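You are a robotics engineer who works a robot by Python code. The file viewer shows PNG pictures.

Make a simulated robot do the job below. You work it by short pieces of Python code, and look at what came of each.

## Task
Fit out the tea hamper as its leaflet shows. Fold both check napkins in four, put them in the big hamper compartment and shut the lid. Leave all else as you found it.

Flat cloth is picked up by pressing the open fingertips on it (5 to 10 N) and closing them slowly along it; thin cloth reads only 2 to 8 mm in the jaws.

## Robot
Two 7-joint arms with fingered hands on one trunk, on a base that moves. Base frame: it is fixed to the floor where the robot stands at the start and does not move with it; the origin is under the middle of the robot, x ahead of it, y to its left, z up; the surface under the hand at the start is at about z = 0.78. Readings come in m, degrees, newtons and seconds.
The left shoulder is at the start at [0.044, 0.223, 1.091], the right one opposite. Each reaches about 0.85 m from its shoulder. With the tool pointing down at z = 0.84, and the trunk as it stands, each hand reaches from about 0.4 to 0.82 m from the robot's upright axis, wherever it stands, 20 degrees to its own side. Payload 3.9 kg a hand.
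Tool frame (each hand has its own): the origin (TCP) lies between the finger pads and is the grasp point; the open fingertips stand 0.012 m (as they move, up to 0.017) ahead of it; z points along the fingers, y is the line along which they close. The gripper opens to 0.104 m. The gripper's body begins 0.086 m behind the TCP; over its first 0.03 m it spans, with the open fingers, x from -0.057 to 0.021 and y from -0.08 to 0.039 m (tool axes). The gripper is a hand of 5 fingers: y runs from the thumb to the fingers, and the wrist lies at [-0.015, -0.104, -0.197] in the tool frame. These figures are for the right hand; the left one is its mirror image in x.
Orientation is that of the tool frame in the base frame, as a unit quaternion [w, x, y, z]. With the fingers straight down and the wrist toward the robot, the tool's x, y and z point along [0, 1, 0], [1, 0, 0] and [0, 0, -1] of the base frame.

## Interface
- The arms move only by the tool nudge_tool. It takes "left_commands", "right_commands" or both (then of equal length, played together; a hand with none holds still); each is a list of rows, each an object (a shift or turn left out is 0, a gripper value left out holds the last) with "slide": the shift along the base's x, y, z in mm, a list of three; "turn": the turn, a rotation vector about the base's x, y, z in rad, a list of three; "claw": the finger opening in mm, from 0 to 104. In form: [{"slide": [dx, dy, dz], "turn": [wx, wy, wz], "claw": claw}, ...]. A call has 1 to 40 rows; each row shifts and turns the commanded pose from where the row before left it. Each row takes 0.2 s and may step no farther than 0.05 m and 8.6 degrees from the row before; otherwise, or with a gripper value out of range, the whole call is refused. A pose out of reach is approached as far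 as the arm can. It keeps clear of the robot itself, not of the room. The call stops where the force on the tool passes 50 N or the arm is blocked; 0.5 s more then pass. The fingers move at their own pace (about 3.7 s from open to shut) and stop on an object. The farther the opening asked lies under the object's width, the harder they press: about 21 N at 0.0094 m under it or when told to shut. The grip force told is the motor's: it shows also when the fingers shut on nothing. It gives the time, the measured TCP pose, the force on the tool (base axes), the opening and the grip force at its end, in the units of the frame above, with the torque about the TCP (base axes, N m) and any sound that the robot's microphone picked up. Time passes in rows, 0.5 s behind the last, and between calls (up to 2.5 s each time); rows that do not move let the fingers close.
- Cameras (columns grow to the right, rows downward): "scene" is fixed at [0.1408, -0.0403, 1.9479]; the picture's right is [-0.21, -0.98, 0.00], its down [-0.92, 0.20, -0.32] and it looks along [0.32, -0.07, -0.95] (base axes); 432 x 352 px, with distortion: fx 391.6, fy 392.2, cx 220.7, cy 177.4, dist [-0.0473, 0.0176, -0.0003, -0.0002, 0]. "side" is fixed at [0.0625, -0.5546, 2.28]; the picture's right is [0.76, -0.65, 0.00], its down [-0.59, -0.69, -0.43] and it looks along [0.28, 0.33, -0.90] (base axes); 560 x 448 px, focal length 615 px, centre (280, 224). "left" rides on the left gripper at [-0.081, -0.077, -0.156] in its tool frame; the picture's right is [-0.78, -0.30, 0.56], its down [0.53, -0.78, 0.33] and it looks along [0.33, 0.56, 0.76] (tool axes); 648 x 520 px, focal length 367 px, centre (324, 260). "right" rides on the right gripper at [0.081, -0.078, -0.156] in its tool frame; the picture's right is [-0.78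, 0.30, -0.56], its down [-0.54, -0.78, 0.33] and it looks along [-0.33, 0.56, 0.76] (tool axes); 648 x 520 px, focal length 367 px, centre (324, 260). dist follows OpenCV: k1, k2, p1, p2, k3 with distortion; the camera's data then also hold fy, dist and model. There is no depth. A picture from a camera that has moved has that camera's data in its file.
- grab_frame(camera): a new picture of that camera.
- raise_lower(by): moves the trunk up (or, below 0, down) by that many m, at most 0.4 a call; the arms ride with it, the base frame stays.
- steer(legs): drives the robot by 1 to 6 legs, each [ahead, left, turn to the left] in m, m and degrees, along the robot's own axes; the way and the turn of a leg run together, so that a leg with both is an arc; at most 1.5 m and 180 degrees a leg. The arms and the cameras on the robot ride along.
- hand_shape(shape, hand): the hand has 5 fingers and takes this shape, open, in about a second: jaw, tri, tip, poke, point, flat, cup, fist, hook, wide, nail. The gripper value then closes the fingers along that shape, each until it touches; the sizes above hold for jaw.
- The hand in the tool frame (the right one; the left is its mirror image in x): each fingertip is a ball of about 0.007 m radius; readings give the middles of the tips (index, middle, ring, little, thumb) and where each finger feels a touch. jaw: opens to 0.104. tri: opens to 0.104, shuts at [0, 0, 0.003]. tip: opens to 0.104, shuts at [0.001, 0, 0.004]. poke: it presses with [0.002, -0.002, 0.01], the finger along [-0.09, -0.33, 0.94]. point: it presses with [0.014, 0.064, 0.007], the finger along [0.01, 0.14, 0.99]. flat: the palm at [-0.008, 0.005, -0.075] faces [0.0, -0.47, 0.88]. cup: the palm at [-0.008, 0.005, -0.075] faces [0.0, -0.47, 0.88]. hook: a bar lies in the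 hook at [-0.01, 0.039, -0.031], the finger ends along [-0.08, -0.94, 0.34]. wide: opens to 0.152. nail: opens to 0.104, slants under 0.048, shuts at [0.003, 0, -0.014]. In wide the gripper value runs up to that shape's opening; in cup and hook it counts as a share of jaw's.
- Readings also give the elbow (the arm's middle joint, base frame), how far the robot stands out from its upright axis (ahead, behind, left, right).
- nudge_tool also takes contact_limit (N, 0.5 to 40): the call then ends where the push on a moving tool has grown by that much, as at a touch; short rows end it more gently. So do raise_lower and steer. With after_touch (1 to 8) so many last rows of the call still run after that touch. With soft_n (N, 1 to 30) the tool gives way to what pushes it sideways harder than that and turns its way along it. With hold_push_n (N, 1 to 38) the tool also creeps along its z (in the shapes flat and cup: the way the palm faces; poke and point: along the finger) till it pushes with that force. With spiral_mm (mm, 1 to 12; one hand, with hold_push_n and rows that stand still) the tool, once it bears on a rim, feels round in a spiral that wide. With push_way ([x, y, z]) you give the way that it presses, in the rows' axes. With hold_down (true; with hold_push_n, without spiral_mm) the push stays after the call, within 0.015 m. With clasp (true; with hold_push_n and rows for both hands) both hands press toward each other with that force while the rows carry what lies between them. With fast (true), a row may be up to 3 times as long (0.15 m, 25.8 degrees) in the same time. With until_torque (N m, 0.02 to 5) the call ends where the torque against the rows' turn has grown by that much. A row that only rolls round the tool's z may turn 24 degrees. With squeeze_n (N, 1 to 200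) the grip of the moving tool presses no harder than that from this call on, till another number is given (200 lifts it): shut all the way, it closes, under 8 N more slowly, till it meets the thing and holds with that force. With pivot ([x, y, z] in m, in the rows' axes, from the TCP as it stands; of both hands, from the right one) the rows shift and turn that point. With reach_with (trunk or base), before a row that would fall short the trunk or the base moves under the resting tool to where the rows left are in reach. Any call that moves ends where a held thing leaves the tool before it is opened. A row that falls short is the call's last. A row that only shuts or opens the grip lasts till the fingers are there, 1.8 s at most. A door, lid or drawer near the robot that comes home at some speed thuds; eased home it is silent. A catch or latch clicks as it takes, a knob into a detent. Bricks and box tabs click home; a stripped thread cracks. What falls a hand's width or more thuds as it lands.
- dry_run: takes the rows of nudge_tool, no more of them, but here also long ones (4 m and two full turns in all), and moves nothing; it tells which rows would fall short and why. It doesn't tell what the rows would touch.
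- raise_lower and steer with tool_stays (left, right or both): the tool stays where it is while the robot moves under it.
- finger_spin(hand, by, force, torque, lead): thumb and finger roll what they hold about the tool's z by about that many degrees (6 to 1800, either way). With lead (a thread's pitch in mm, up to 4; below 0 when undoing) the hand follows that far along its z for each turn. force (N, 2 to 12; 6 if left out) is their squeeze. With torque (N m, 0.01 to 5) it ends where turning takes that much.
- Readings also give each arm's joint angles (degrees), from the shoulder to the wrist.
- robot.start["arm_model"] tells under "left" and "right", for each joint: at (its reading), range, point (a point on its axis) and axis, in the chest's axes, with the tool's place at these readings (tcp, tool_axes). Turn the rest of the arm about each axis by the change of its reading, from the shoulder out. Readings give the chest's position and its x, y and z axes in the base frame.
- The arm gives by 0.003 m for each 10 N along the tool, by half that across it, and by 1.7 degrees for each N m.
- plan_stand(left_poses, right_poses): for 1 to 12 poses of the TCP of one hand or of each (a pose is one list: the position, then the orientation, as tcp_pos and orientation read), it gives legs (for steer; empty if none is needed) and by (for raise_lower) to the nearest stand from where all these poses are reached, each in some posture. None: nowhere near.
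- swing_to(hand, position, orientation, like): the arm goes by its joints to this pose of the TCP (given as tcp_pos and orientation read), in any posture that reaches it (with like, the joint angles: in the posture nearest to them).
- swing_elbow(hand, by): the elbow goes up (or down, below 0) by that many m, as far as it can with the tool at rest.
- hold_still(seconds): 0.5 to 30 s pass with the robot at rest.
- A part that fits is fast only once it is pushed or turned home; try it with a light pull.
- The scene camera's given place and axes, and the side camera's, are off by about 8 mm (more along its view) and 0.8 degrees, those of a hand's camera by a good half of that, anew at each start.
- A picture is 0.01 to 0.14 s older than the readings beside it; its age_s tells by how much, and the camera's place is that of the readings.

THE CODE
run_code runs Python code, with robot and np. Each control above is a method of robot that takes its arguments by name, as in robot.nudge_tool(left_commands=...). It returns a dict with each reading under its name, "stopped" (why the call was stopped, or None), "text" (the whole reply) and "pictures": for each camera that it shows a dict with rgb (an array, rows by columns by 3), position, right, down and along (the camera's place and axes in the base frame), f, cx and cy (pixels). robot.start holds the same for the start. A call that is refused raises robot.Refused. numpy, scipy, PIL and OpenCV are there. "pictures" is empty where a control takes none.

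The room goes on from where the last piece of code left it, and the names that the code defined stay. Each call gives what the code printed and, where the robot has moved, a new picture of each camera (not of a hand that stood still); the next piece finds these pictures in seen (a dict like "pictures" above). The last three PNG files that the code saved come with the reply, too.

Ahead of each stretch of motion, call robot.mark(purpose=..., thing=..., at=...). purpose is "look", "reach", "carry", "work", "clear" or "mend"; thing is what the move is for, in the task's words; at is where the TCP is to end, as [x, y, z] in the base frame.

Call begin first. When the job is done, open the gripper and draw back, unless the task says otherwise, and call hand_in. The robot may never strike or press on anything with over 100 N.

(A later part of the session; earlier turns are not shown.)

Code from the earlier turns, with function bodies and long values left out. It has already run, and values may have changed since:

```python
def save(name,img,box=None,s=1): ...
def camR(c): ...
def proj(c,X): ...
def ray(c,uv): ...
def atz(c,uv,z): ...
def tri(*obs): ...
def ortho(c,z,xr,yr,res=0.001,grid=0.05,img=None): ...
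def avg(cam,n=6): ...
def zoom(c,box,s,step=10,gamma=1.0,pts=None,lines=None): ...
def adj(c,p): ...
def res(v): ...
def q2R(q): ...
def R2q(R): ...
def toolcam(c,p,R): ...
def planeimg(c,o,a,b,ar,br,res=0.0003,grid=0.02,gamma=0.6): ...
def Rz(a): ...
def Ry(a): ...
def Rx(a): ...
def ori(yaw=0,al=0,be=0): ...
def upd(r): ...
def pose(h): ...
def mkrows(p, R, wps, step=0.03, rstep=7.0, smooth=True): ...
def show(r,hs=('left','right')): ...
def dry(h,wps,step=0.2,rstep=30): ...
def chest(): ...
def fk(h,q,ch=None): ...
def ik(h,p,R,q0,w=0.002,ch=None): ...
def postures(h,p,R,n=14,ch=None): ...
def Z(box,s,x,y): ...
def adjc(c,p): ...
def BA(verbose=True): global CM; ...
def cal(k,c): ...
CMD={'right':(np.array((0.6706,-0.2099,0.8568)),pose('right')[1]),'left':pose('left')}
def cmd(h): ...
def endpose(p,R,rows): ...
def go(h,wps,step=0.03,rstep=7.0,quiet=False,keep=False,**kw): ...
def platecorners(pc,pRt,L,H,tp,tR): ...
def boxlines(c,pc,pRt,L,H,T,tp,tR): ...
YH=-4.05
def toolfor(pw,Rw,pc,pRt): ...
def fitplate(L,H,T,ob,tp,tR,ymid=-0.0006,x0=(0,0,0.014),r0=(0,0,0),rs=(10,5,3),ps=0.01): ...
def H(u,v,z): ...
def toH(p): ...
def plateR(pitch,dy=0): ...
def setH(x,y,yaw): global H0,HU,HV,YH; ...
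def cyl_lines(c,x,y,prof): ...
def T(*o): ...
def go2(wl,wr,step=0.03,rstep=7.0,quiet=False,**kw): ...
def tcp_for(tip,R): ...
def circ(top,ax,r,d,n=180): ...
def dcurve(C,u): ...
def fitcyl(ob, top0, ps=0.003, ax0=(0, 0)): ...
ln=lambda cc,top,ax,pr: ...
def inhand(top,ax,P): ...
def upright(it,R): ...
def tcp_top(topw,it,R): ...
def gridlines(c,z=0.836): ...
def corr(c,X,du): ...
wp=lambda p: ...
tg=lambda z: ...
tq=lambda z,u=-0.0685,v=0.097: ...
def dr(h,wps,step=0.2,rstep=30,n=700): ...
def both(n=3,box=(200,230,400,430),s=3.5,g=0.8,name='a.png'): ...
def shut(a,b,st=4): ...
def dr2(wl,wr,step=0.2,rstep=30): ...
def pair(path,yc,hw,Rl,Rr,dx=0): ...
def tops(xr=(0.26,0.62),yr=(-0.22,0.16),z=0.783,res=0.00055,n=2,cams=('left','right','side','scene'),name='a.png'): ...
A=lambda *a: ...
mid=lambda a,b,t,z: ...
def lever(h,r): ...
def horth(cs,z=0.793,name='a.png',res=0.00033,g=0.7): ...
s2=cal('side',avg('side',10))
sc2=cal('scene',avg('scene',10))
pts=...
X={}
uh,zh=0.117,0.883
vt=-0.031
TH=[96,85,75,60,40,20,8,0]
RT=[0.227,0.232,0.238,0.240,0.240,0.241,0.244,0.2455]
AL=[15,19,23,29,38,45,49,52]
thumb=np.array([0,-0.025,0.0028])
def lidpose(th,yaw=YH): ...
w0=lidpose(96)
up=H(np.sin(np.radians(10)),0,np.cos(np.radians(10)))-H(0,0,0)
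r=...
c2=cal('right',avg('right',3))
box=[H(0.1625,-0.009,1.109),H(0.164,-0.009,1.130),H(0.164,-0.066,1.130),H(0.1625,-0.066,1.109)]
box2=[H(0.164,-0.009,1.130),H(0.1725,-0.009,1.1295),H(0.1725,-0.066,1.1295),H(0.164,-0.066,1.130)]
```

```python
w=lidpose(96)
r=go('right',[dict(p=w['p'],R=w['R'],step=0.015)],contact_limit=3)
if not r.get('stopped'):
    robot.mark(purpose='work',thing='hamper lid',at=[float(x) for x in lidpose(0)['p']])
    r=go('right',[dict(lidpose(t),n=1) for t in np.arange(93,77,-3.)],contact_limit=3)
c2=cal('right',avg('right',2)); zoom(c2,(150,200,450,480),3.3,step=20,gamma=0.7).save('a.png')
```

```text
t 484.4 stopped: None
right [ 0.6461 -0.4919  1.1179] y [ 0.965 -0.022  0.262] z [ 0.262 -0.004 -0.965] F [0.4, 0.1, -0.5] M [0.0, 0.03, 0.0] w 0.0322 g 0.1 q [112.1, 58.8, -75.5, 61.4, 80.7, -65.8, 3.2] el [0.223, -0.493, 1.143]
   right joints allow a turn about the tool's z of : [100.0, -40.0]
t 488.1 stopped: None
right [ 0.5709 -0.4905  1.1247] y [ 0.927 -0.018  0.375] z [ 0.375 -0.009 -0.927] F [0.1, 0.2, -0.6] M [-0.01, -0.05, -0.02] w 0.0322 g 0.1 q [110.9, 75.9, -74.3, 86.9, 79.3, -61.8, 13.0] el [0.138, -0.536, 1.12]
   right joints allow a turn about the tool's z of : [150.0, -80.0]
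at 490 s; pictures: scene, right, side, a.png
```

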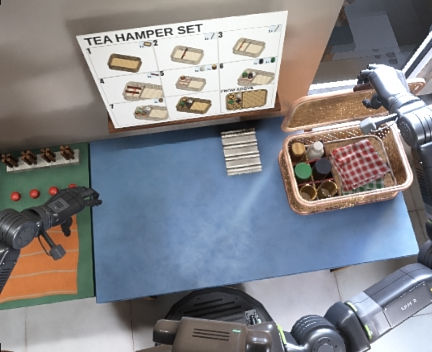

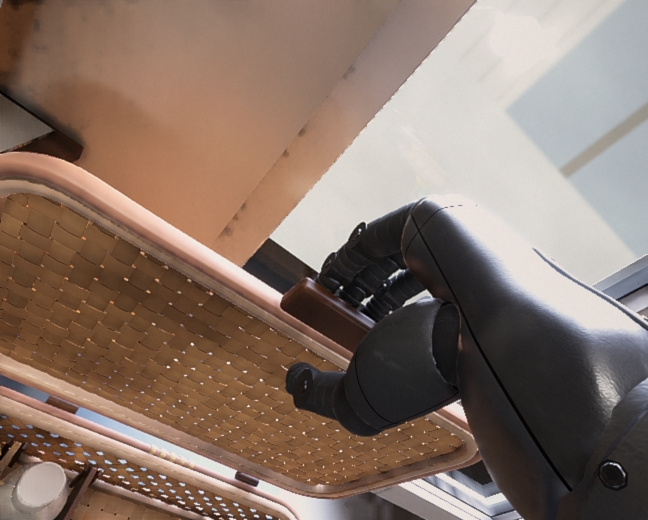

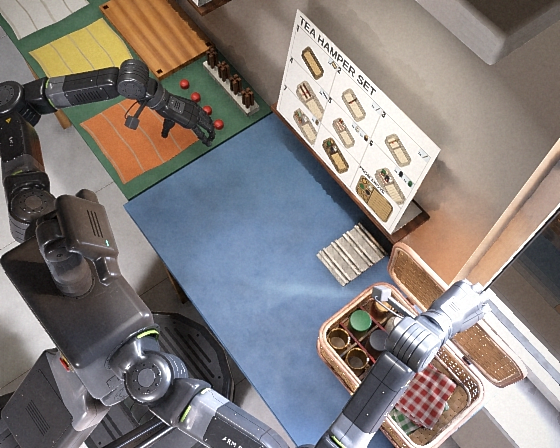

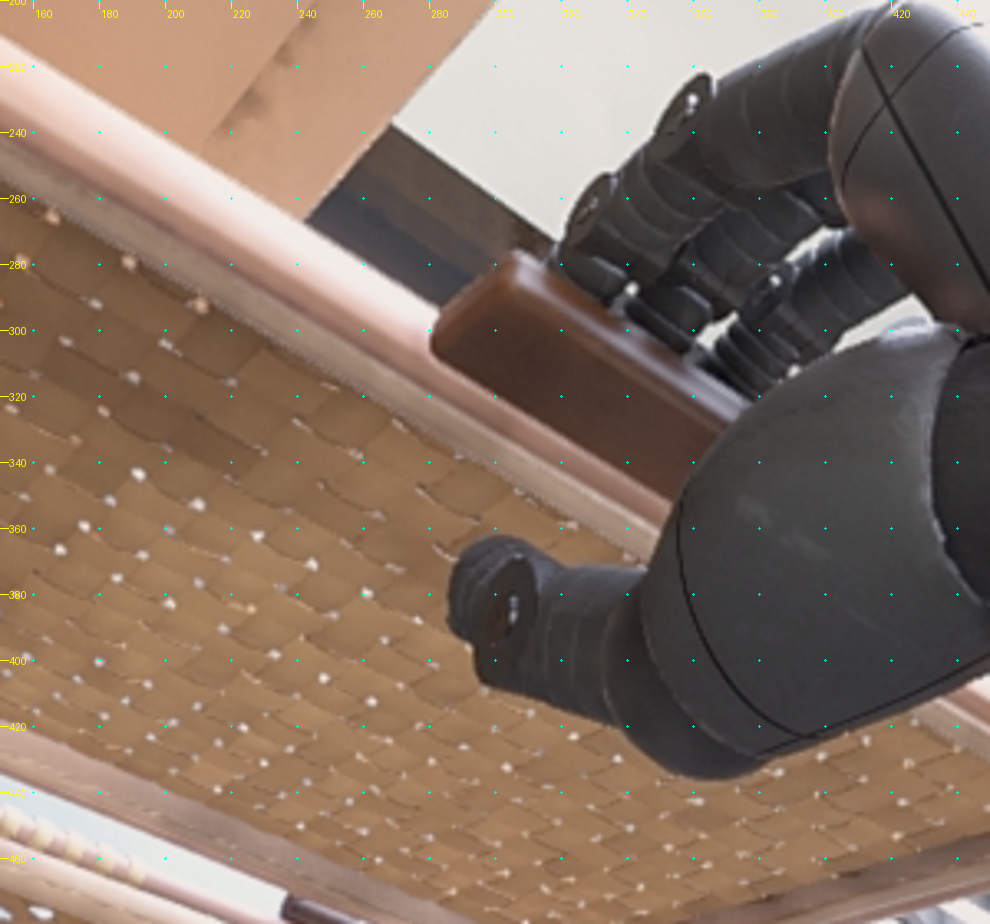

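```python
import inspect
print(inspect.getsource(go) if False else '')
print(pose('right'))
for t in (78,60,40,20,10,0):
    print(t, np.round(lidpose(t)['p'],4))
from PIL import Image
for c in ('scene','side','right'):
    r=robot.grab_frame(camera=c)
    Image.fromarray(r['pictures'][c]['rgb']).save(f'/tmp/now_{c}.png')
print(r['text'])
```

```text
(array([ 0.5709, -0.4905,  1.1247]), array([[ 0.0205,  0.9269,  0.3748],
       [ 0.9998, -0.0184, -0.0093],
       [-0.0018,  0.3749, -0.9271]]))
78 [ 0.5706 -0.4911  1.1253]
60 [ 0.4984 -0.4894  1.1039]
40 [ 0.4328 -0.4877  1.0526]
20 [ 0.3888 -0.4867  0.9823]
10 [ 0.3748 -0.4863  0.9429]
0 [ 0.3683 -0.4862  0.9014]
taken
at 493 s; pictures: now_scene.png, now_side.png, now_right.png
```

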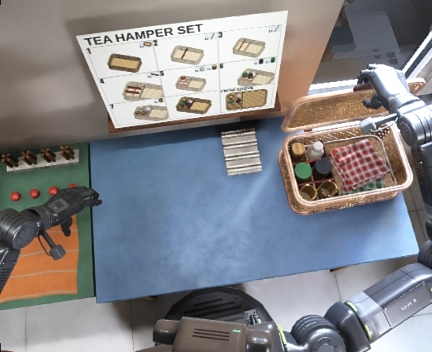

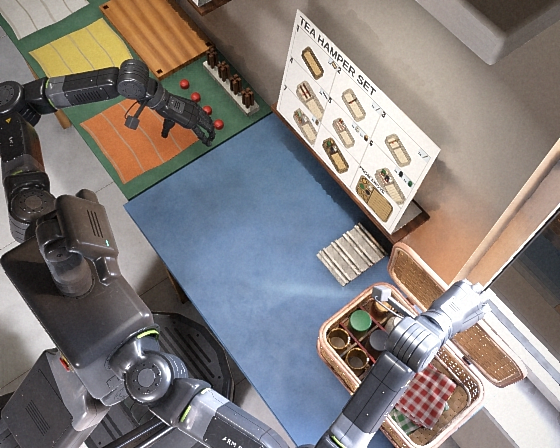

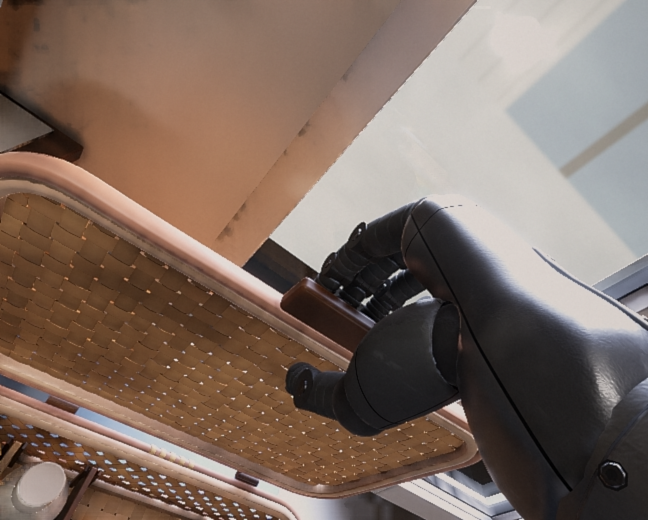

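```python
robot.mark(purpose='work',thing='hamper lid',at=[float(x) for x in lidpose(40)['p']])
r=go('right',[dict(lidpose(t),n=1) for t in (75,71.5,68,64.5,61,57.5,54,50.5,47,43.5,40)])
print(r['text'][:1500])
```

```text
t 496.4 stopped: None
right [ 0.433  -0.4874  1.0526] y [ 0.786 -0.017  0.617] z [ 0.617 -0.015 -0.787] F [-0.6, 0.4, -0.5] M [0.0, -0.01, -0.03] w 0.0325 g 0.0 q [105.7, 112.8, -85.0, 123.3, 70.7, -30.3, 23.8] el [-0.064, -0.533, 1.075]
   right_touch : [None, None, None, None, [0.0002, -0.0192, 0.006]]
   right joints allow a turn about the tool's z of : [140.0, 0.0]
clock: 496.4
left_tcp_pos: [0.4584, 0.2694, 0.9316]
left_orientation: [0.001, 0.94, 0.34, 0.003]
left_wrist_force: [-0.7, 0.5, 0.2]
left_moment: [-0.05, -0.09, 0.01]
left_width: 0.0972
left_grasp_force: 0.1
left_shape: jaw
left_fingertips: [[-0.0063, 0.0569, 0.0024], [0.0107, 0.0586, 0.0042], [0.0258, 0.0589, 0.0016], [0.0424, 0.057, -0.0193], [-0.0002, -0.0601, 0.0009]]
left_joint angles: [77.2, 71.6, -59.4, 112.2, 96.0, -66.8, -12.1]
left_elbow: [0.16, 0.528, 1.059]
right_tcp_pos: [0.433, -0.4874, 1.0526]
right_orientation: [0.234, 0.676, 0.661, 0.228]
right_wrist_force: [-0.6, 0.4, -0.5]
right_moment: [0.0, -0.01, -0.03]
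right_width: 0.0325
right_grasp_force: 0.0
right_shape: jaw
right_fingertips: [[0.0056, 0.0241, 0.0041], [-0.0113, 0.0241, 0.004], [-0.0272, 0.0256, -0.0001], [-0.0416, 0.0272, -0.0114], [-0.0002, -0.0247, 0.0023]]
right_touch: [-, -, -, -, [0.0002, -0.0192, 0.006]]
right_joint angles: [105.7, 112.8, -85.0, 123.3, 70.7, -30.3, 23.8]
right_elbow: [-0.064, -0.533, 1.075]
right joints allow a turn about the tool's z of: [140.0, 0.0]
trunk travel left (down, up): [-0.211, 0.181]
robot x, y, heading: [-0.0006, -0.0012, -0.1]
stands out: [0.54, 0.41, 0.6, 0.59]
chest position: [0.0038, -0.0004, 1.094]
chest axes: [[0.9931, 0.0, -0.1175], [0.0, 1.0, 0.0004], [0.1175, -0.0004, 0.9931]]
at 497 s; pictures: scene, right, side
```

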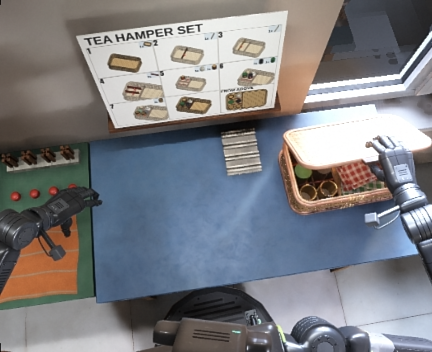

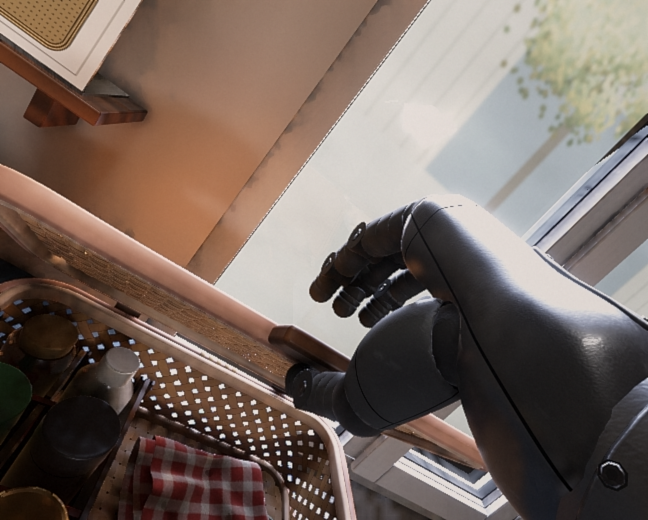

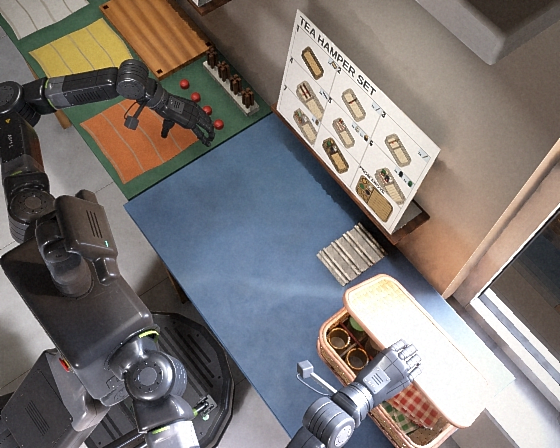

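```python
for t in (40,30,20,10,5,2,0,-2):
    L=lidpose(t); p=L['p']; R=L['R']
    th=p+R@np.array([-0.0002,-0.0247,0.0023]); fi=p+R@np.array([0.0056,0.0241,0.0041])
    a=toH(th); b=toH(fi)
    def pol(a): 
        du=0.117-a[0]; dz=a[2]-0.883
        return round(float(np.hypot(du,dz)),4), round(float(np.degrees(np.arctan2(dz,du))),1)
    print(t,'thumb',np.round(a,4),pol(a),'finger',np.round(b,4),pol(b))
```

```text
40 thumb [-0.0689 -0.0312  1.0355] (0.2404, 39.4) finger [-0.0293 -0.0254  1.0642] (0.2329, 51.1)
30 thumb [-0.0929 -0.0312  1.0012] (0.2409, 29.4) finger [-0.0551 -0.0254  1.0322] (0.2278, 40.9)
20 thumb [-0.1106 -0.0312  0.9632] (0.2413, 19.4) finger [-0.0749 -0.0254  0.9964] (0.2229, 30.6)
10 thumb [-0.1235 -0.0312  0.9229] (0.2438, 9.4) finger [-0.0897 -0.0254  0.9581] (0.2199, 20.0)
5 thumb [-0.1271 -0.0312  0.9019] (0.2448, 4.4) finger [-0.0944 -0.0254  0.9382] (0.2185, 14.6)
2 thumb [-0.1283 -0.0312  0.8891] (0.2454, 1.4) finger [-0.0963 -0.0254  0.926 ] (0.2176, 11.4)
0 thumb [-0.1287 -0.0312  0.8805] (0.2457, -0.6) finger [-0.0972 -0.0254  0.9179] (0.2171, 9.2)
-2 thumb [-0.1285 -0.0312  0.872 ] (0.2457, -2.6) finger [-0.097  -0.0254  0.9093] (0.2156, 7.0)
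at 497 s; pictures: none, as the robot has not moved
```

```python
robot.mark(purpose='work',thing='hamper lid',at=[float(x) for x in lidpose(-1.5)['p']])
r=go('right',[dict(lidpose(t),n=1) for t in (36.5,33,29.5,26,22.5,19,16,13,10.5,8.5,7,5.5,4.2,3,2,1,0.2,-0.6,-1.5)],contact_limit=6)
```

```text
t 505.3 stopped: None
right [ 0.3694 -0.4855  0.8946] y [ 0.618 -0.014  0.786] z [ 0.786 -0.016 -0.618] F [0.3, 0.1, -0.9] M [0.01, -0.11, -0.01] w 0.0343 g 0.0 q [124.6, 135.6, -132.4, 123.7, 42.4, 5.2, 19.0] el [-0.148, -0.463, 0.976]
   right joints allow a turn about the tool's z of : [10.0, -260.0]
   heard : thud
at 506 s; pictures: scene, right, side
```

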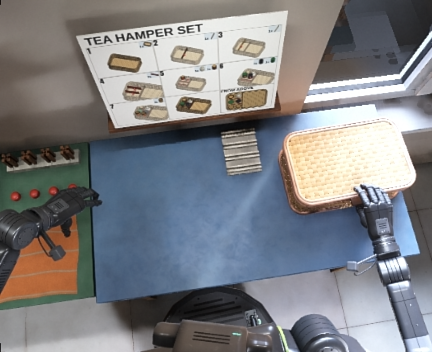

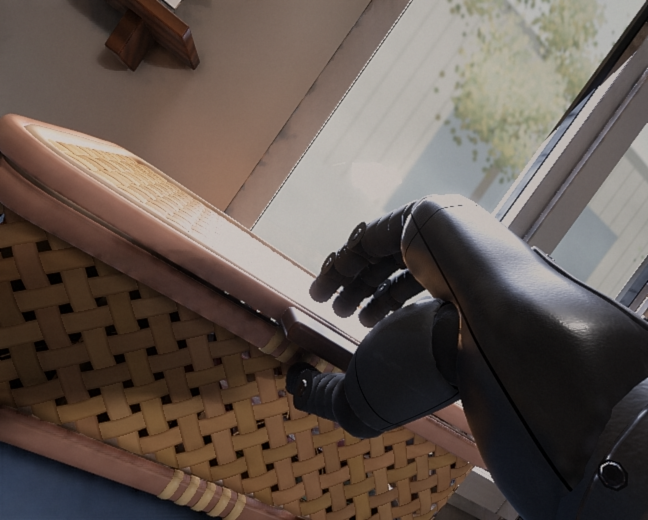

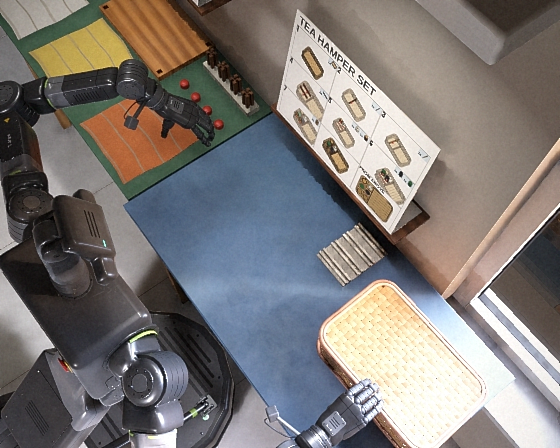

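```python
print(r['text'][:600])
c=avg('right',4)
print(type(c), c.keys() if isinstance(c,dict) else None)
im=np.clip(c['rgb'],0,255).astype(np.uint8)
g=(255*(im/255.)**0.7).astype(np.uint8)
Image.fromarray(g[90:440,0:480]).resize((1440,1050),Image.BICUBIC).save('/tmp/seam.png')
s=avg('side',4); Image.fromarray(np.clip(s['rgb'],0,255).astype(np.uint8)[250:448,290:530]).resize((1200,990),Image.BICUBIC).save('/tmp/side_z.png')
s2=avg('scene',4); Image.fromarray(np.clip(s2['rgb'],0,255).astype(np.uint8)[90:270,250:432]).resize((1092,1080),Image.BICUBIC).save('/tmp/scene_z.png')
```

```text
clock: 505.3
left_tcp_pos: [0.4581, 0.2695, 0.9316]
left_orientation: [0.001, 0.94, 0.34, 0.003]
left_wrist_force: [-0.7, 0.2, 0.1]
left_moment: [-0.03, -0.09, 0.02]
left_width: 0.0972
left_grasp_force: 0.0
left_shape: jaw
left_fingertips: [[-0.0063, 0.0569, 0.0024], [0.0107, 0.0586, 0.0042], [0.0258, 0.0589, 0.0016], [0.0424, 0.057, -0.0193], [-0.0002, -0.0601, 0.0009]]
left_joint angles: [76.7, 71.5, -59.8, 112.0, 95.8, -66.3, -12.4]
left_elbow: [0.159, 0.528, 1.062]
right_tcp_pos: [0.3694, -0.4855, 0.8946]
right_orientation: [0.312, 0.643, 0.629, 0.306]
right_wrist_force: [0.3, 0.1, -0.9]
r
<class 'dict'> dict_keys(['position', 'right', 'down', 'along', 'f', 'cx', 'cy', 'age_s', 'rgb'])
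at 514 s; pictures: seam.png, side_z.png, scene_z.png
```

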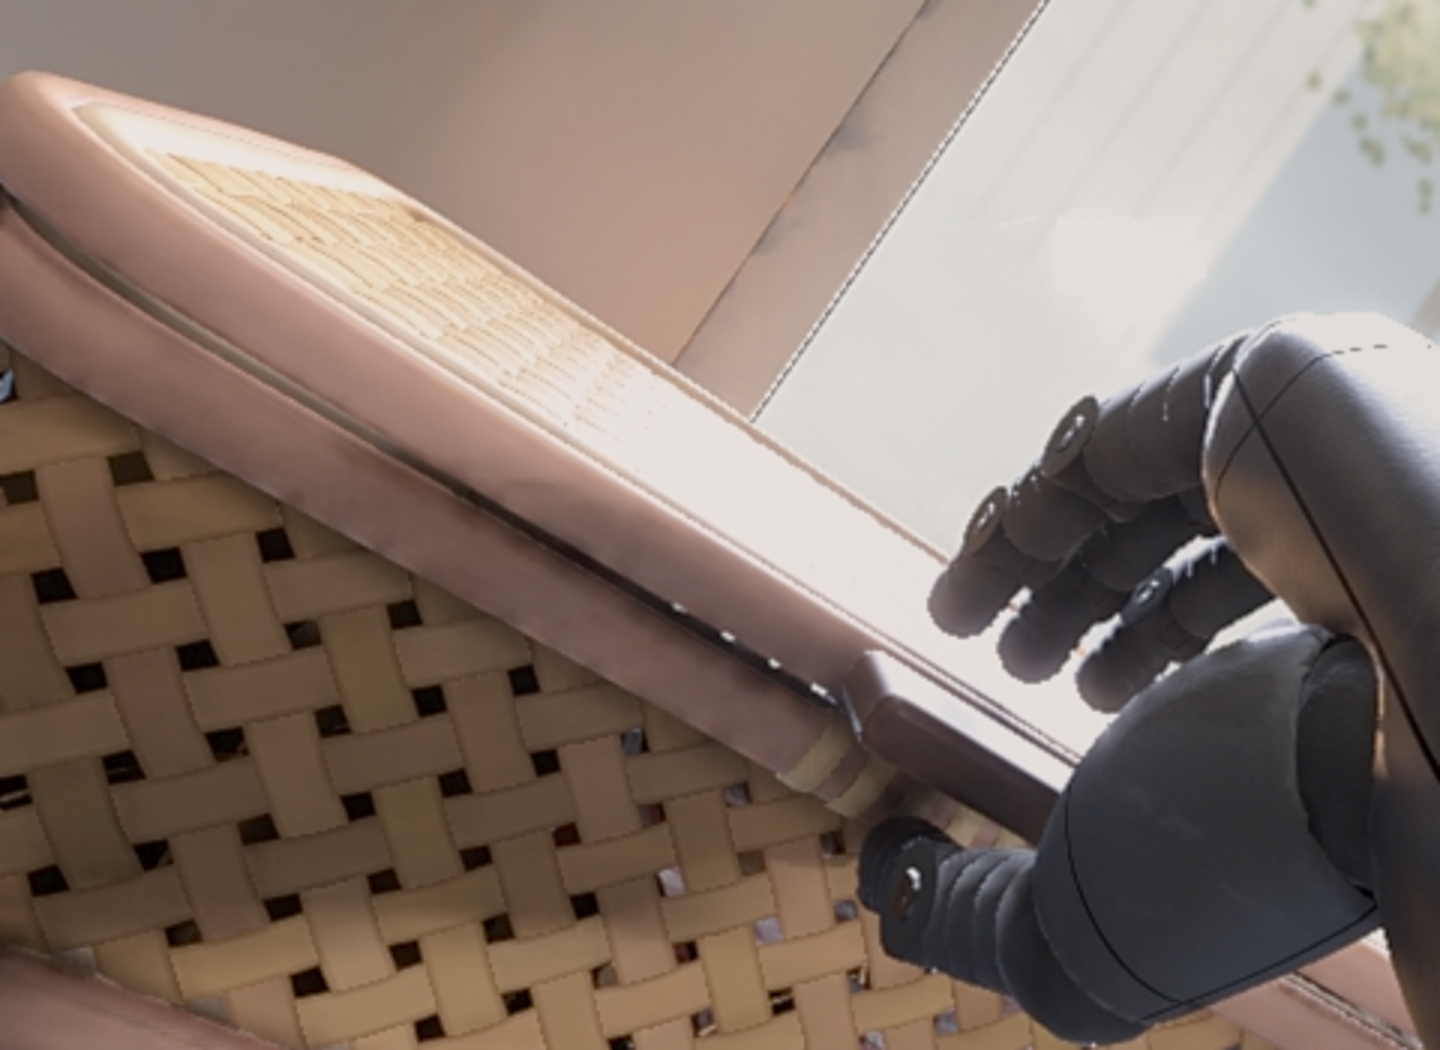

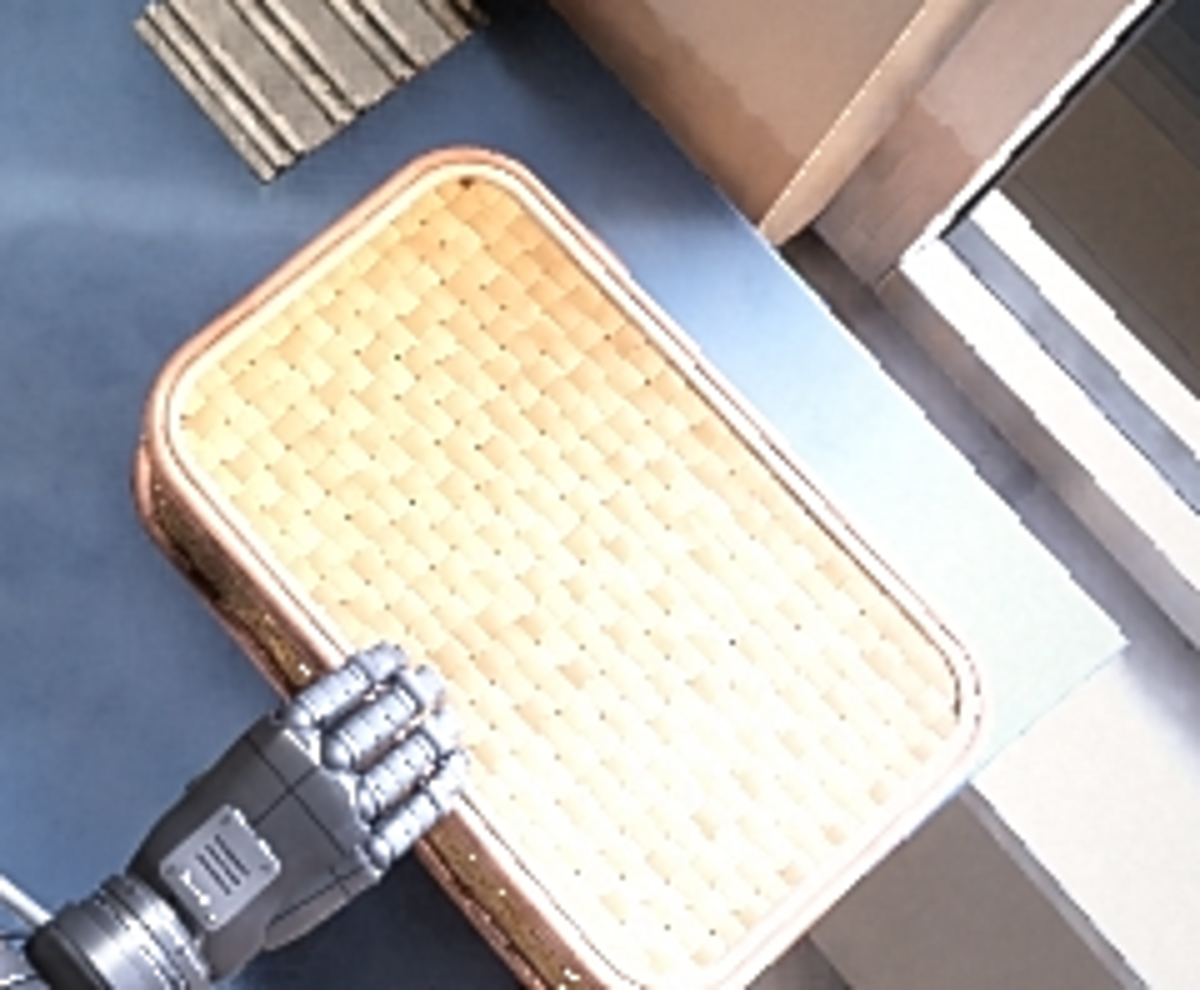

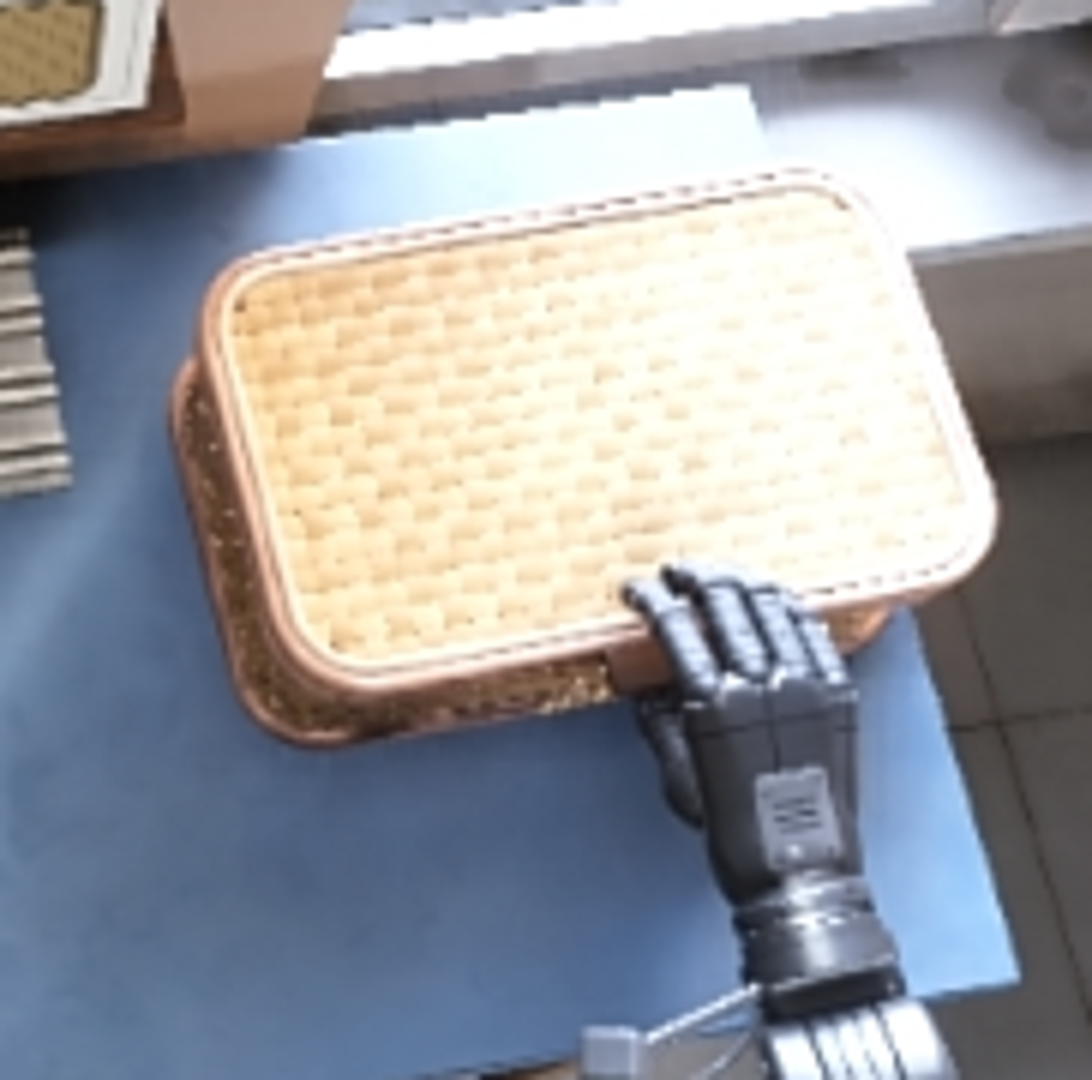

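```python
p0,R0=cmd('right')[:2]
print(p0, cmd('right')[2:] )
import inspect
L0=lidpose(0)
yaw=-1.4
print(np.round(ori(yaw,52,0),3), np.round(R0,3))
wps=[dict(p=p0+np.array([-0.028,0,0.0]),R=R0,claw=55,n=2),
     dict(p=p0+np.array([-0.042,0.003,0.025]),R=ori(yaw,50,0),claw=80,n=2),
     dict(p=p0+np.array([-0.045,0.01,0.11]),R=ori(yaw,45,0),claw=104,n=4)]
print(dr('right',wps))
```

```text
[ 0.3684 -0.4862  0.895 ] ()
[[ 0.039 -0.242  0.969]
 [ 0.999 -0.009 -0.043]
 [ 0.019  0.97   0.242]] [[ 0.024  0.615  0.788]
 [ 1.    -0.015 -0.019]
 [-0.     0.788 -0.616]]
right 8 right hand would fall short: row 4 (row 4: joint 6 at its end (1 is at the shoulder); short by 0.003 m and 5.0 degrees; another posture of the arm reaches the last pose; with reach_with the robot looks for a place from which the rows are in reach)

{'stopped': None, 'text': 'right hand would fall short: row 4 (row 4: joint 6 at its end (1 is at the shoulder); short by 0.003 m and 5.0 degrees; another posture of the arm reaches the last pose; with reach_with the robot looks for a place from which the rows are in reach)\nright fingertips at the last pose, as now bent (base frame): [[0.324, -0.471, 1.029], [0.323, -0.488, 1.029], [0.319, -0.504, 1.029], [0.306, -0.518, 1.029], [0.329, -0.476, 0.98]]', 'right hand would fall short': 'row 4 (row 4: joint 6 at its end (1 is at the shoulder); short by 0.003 m and 5.0 degrees; another posture of the arm reaches the last pose; with reach_with the robot looks for a place from which the rows are in reach)', 'right fingertips at the last pose, as now bent (base frame)': [[0.324, -0.471, 1.029], [0.323, -0.488, 1.029], [0.319, -0.504, 1.029], [0.306, -0.518, 1.029], [0.329, -0.476, 0.98]], 'pictures': {}}
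at 516 s; pictures: scene, side
```

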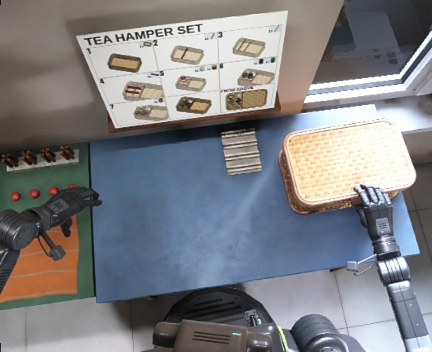

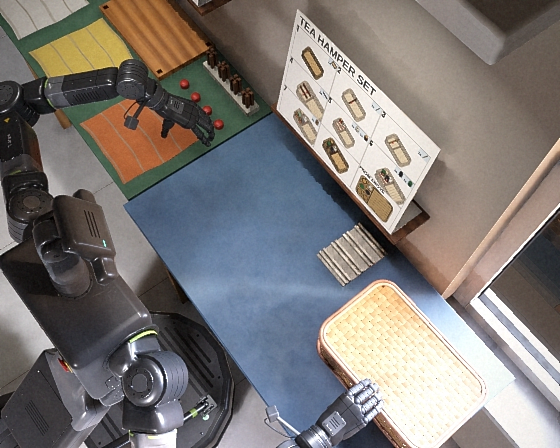

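```python
from scipy.spatial.transform import Rotation as Rot_
def tilt(d): return Rot_.from_rotvec([0,np.radians(d),0]).as_matrix()@R0
print(np.round(tilt(8),3))
wps=[dict(p=p0+np.array([-0.028,0,0.0]),R=R0,claw=55,n=2),
     dict(p=p0+np.array([-0.042,0.003,0.025]),R=tilt(2),claw=80,n=2),
     dict(p=p0+np.array([-0.045,0.01,0.11]),R=tilt(7),claw=104,n=4)]
x=dr('right',wps)
```

```text
[[ 0.024  0.719  0.694]
 [ 1.    -0.015 -0.019]
 [-0.003  0.695 -0.719]]
right 8 every row is in reach
at 519 s; pictures: scene, side
```

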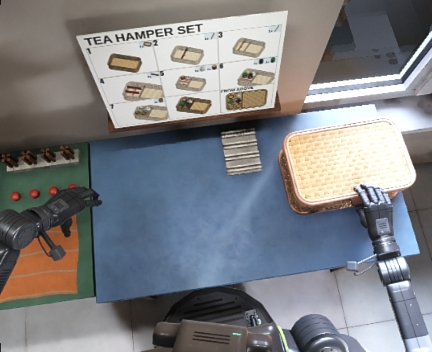

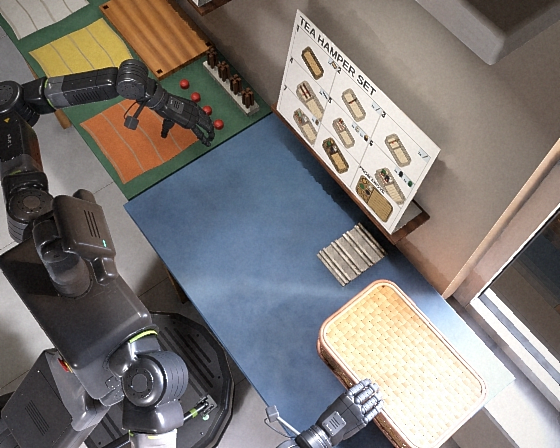

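```python
cl=avg('left',6)
Image.fromarray(np.clip(cl['rgb'],0,255).astype(np.uint8)).save('/tmp/left.png')
c=avg('right',6)
# rectify front face plane u=-0.112
import cv2
def pr(c,P):
    d=P-np.array(c['position']); x=d@np.array(c['right']); y=d@np.array(c['down']); z=d@np.array(c['along'])
    return c['cx']+c['f']*x/z, c['cy']+c['f']*y/z
vs=np.arange(0.19,-0.06,-0.0002); zs=np.arange(0.915,0.85,-0.0002)
O=H(-0.112,0,0); ev=H(-0.112,1,0)-O
P=O[None,None,:]+vs[None,:,None]*ev[None,None,:]+zs[:,None,None]*np.array([0,0,1.])
X,Y=pr(c,P)
im=cv2.remap(np.clip(c['rgb'],0,255).astype(np.uint8),X.astype(np.float32),Y.astype(np.float32),cv2.INTER_CUBIC)
im=(255*(im/255.)**0.7).astype(np.uint8).copy()
for z in np.arange(0.86,0.911,0.01):
    y=int(round((0.915-z)/0.0002)); cv2.line(im,(0,y),(25,y),(0,255,0),1); cv2.putText(im,f'{z:.2f}',(28,y+4),0,0.45,(0,255,0),1)
Image.fromarray(im).save('/tmp/front.png')
print(pr(cl,H(0,0.18,0.884)))
```

```text
(np.float64(477.6766191974117), np.float64(-216.50208217966713))
at 527 s; pictures: left.png, front.png
```

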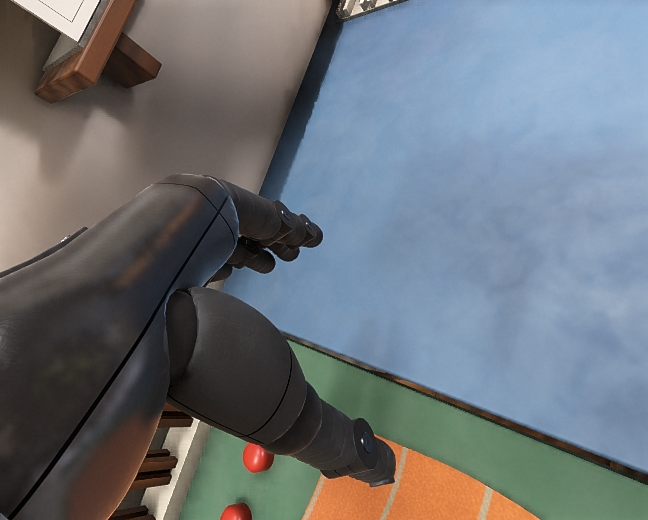

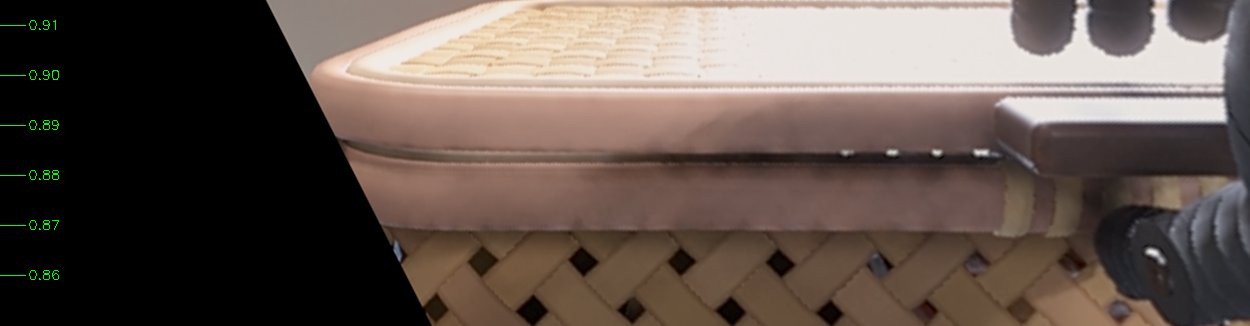

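```python
robot.mark(purpose='clear',thing='hamper lid',at=[float(x) for x in wps[-1]['p']])
r=go('right',wps)
```

```text
t 529.3 stopped: None
right [ 0.324 -0.475  1.005] y [ 0.708 -0.013  0.706] z [ 0.706 -0.017 -0.708] F [0.0, -0.1, -0.9] M [0.02, -0.12, 0.01] w 0.103 g 0.0 q [90.1, 138.1, -93.4, 136.4, 52.8, 0.8, 34.6] el [-0.186, -0.457, 1.118]
   right joints allow a turn about the tool's z of : [20.0, -240.0]
at 530 s; pictures: scene, right, side
```

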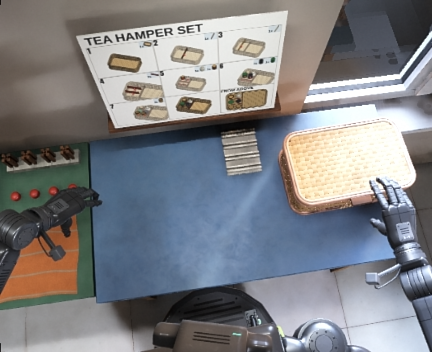

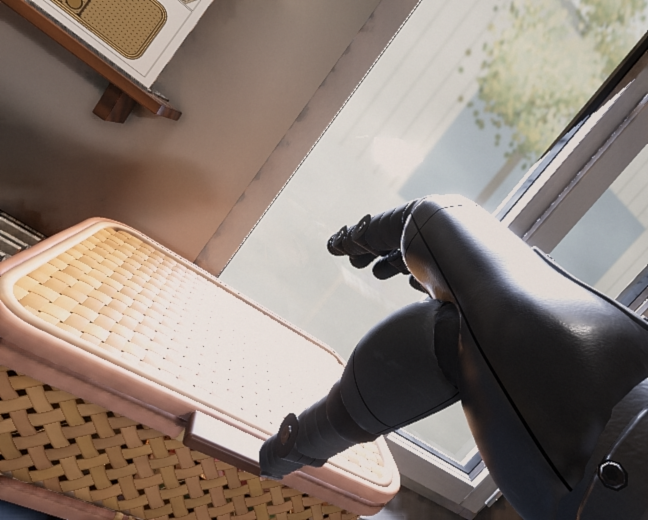

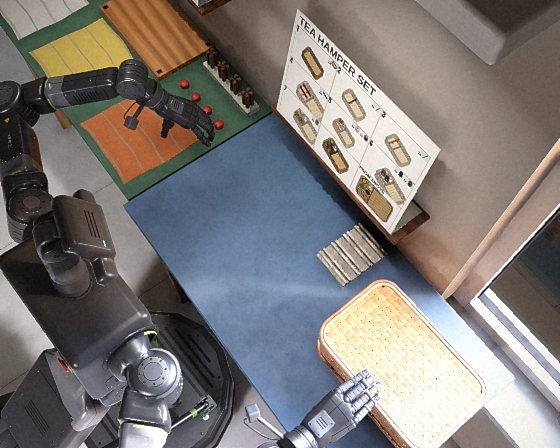

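```python
for cam,sc in (('scene',2),('side',1.6)):
    a=robot.start['pictures'][cam]['rgb']; b=np.clip(avg(cam,3)['rgb'],0,255).astype(np.uint8)
    im=np.concatenate([a,b],1)
    Image.fromarray(im).resize((int(im.shape[1]*sc),int(im.shape[0]*sc)),Image.BICUBIC).save(f'/tmp/cmp_{cam}.png')
```

```text
at 535 s; pictures: cmp_scene.png, cmp_side.png
```

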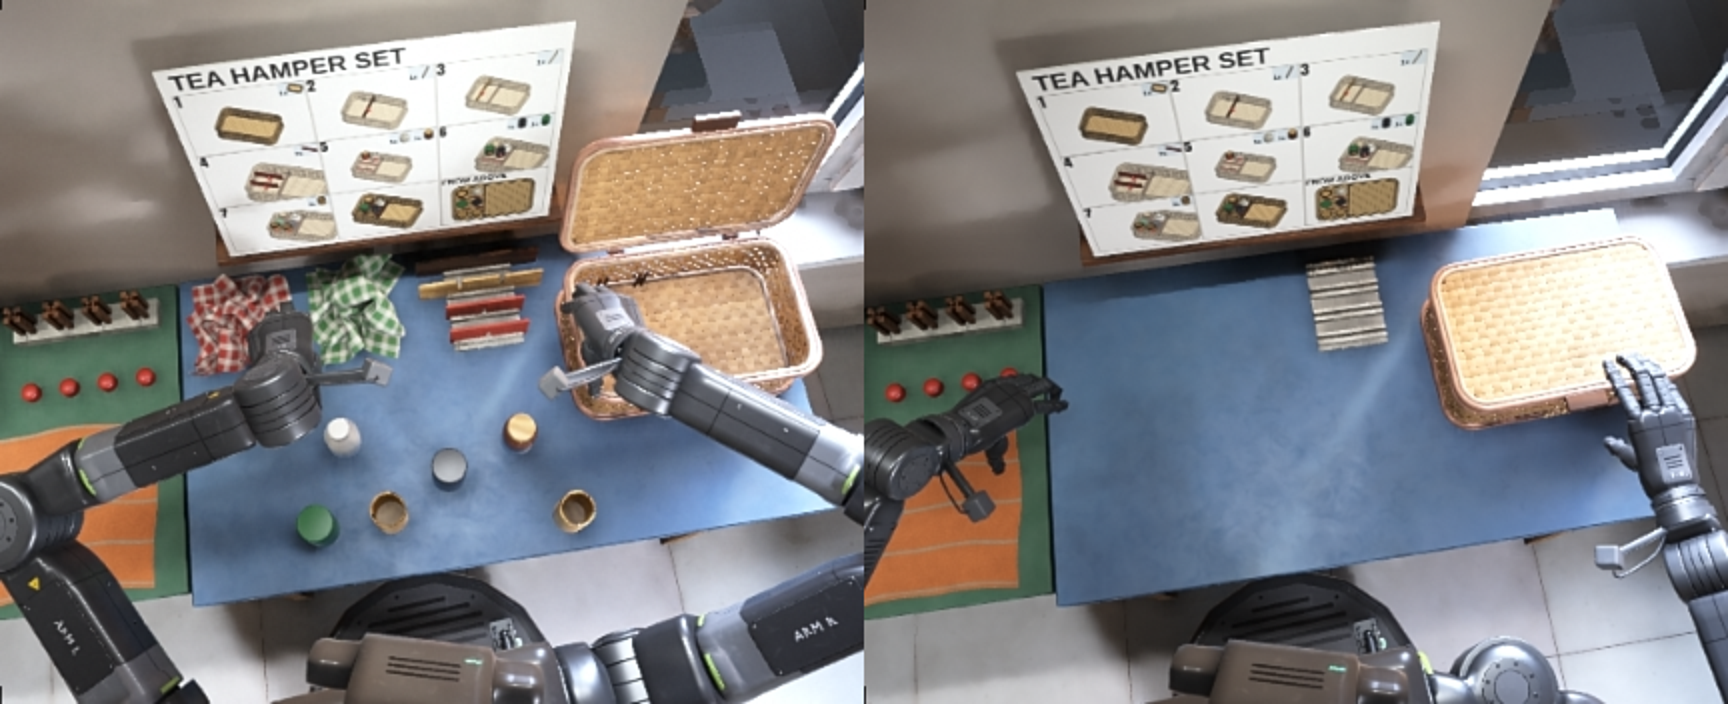

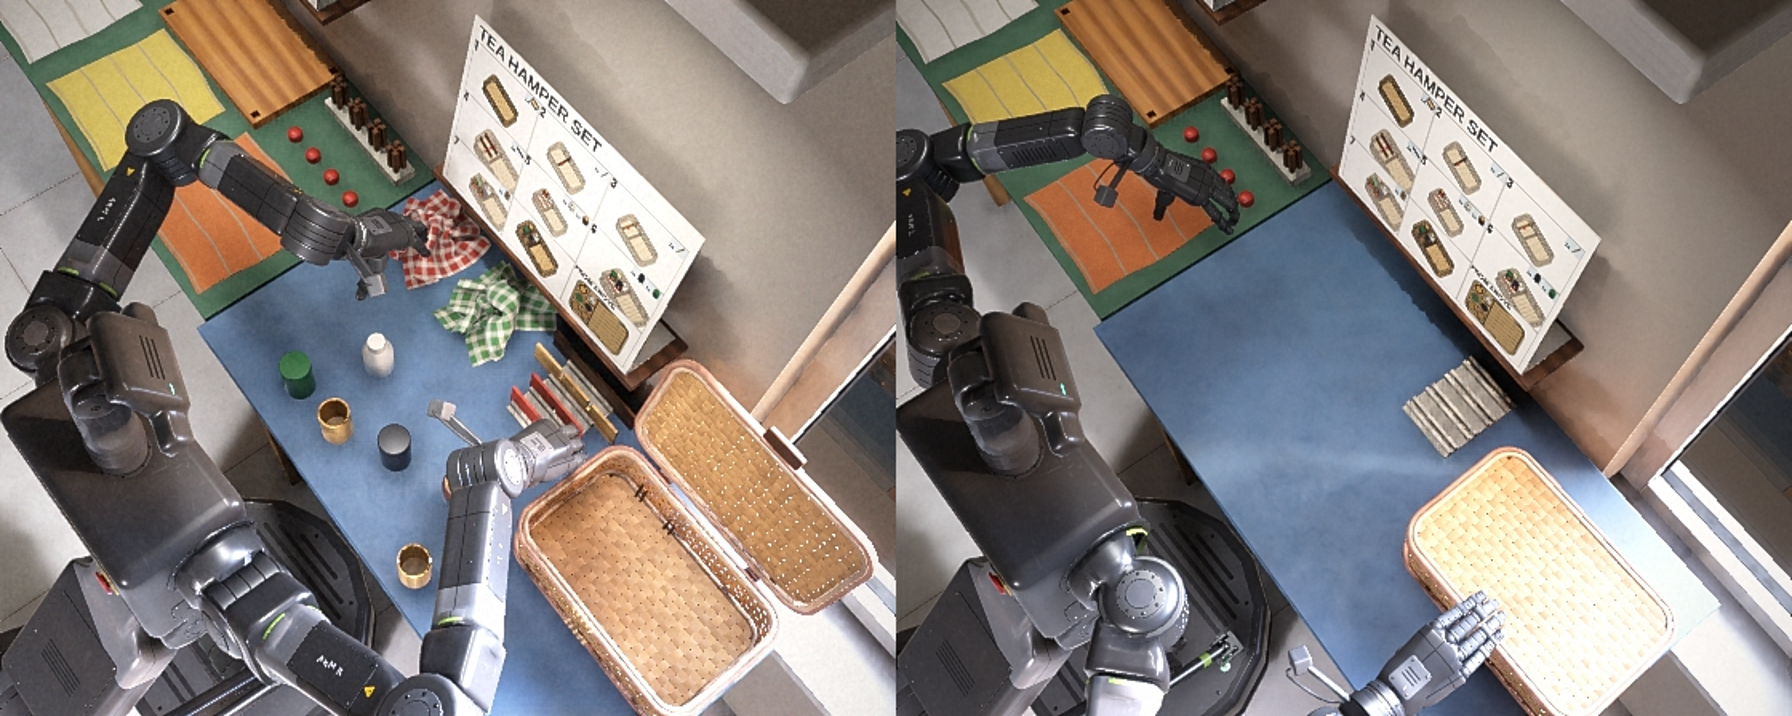

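Request:
hand_in()

```text
Handed in.
```

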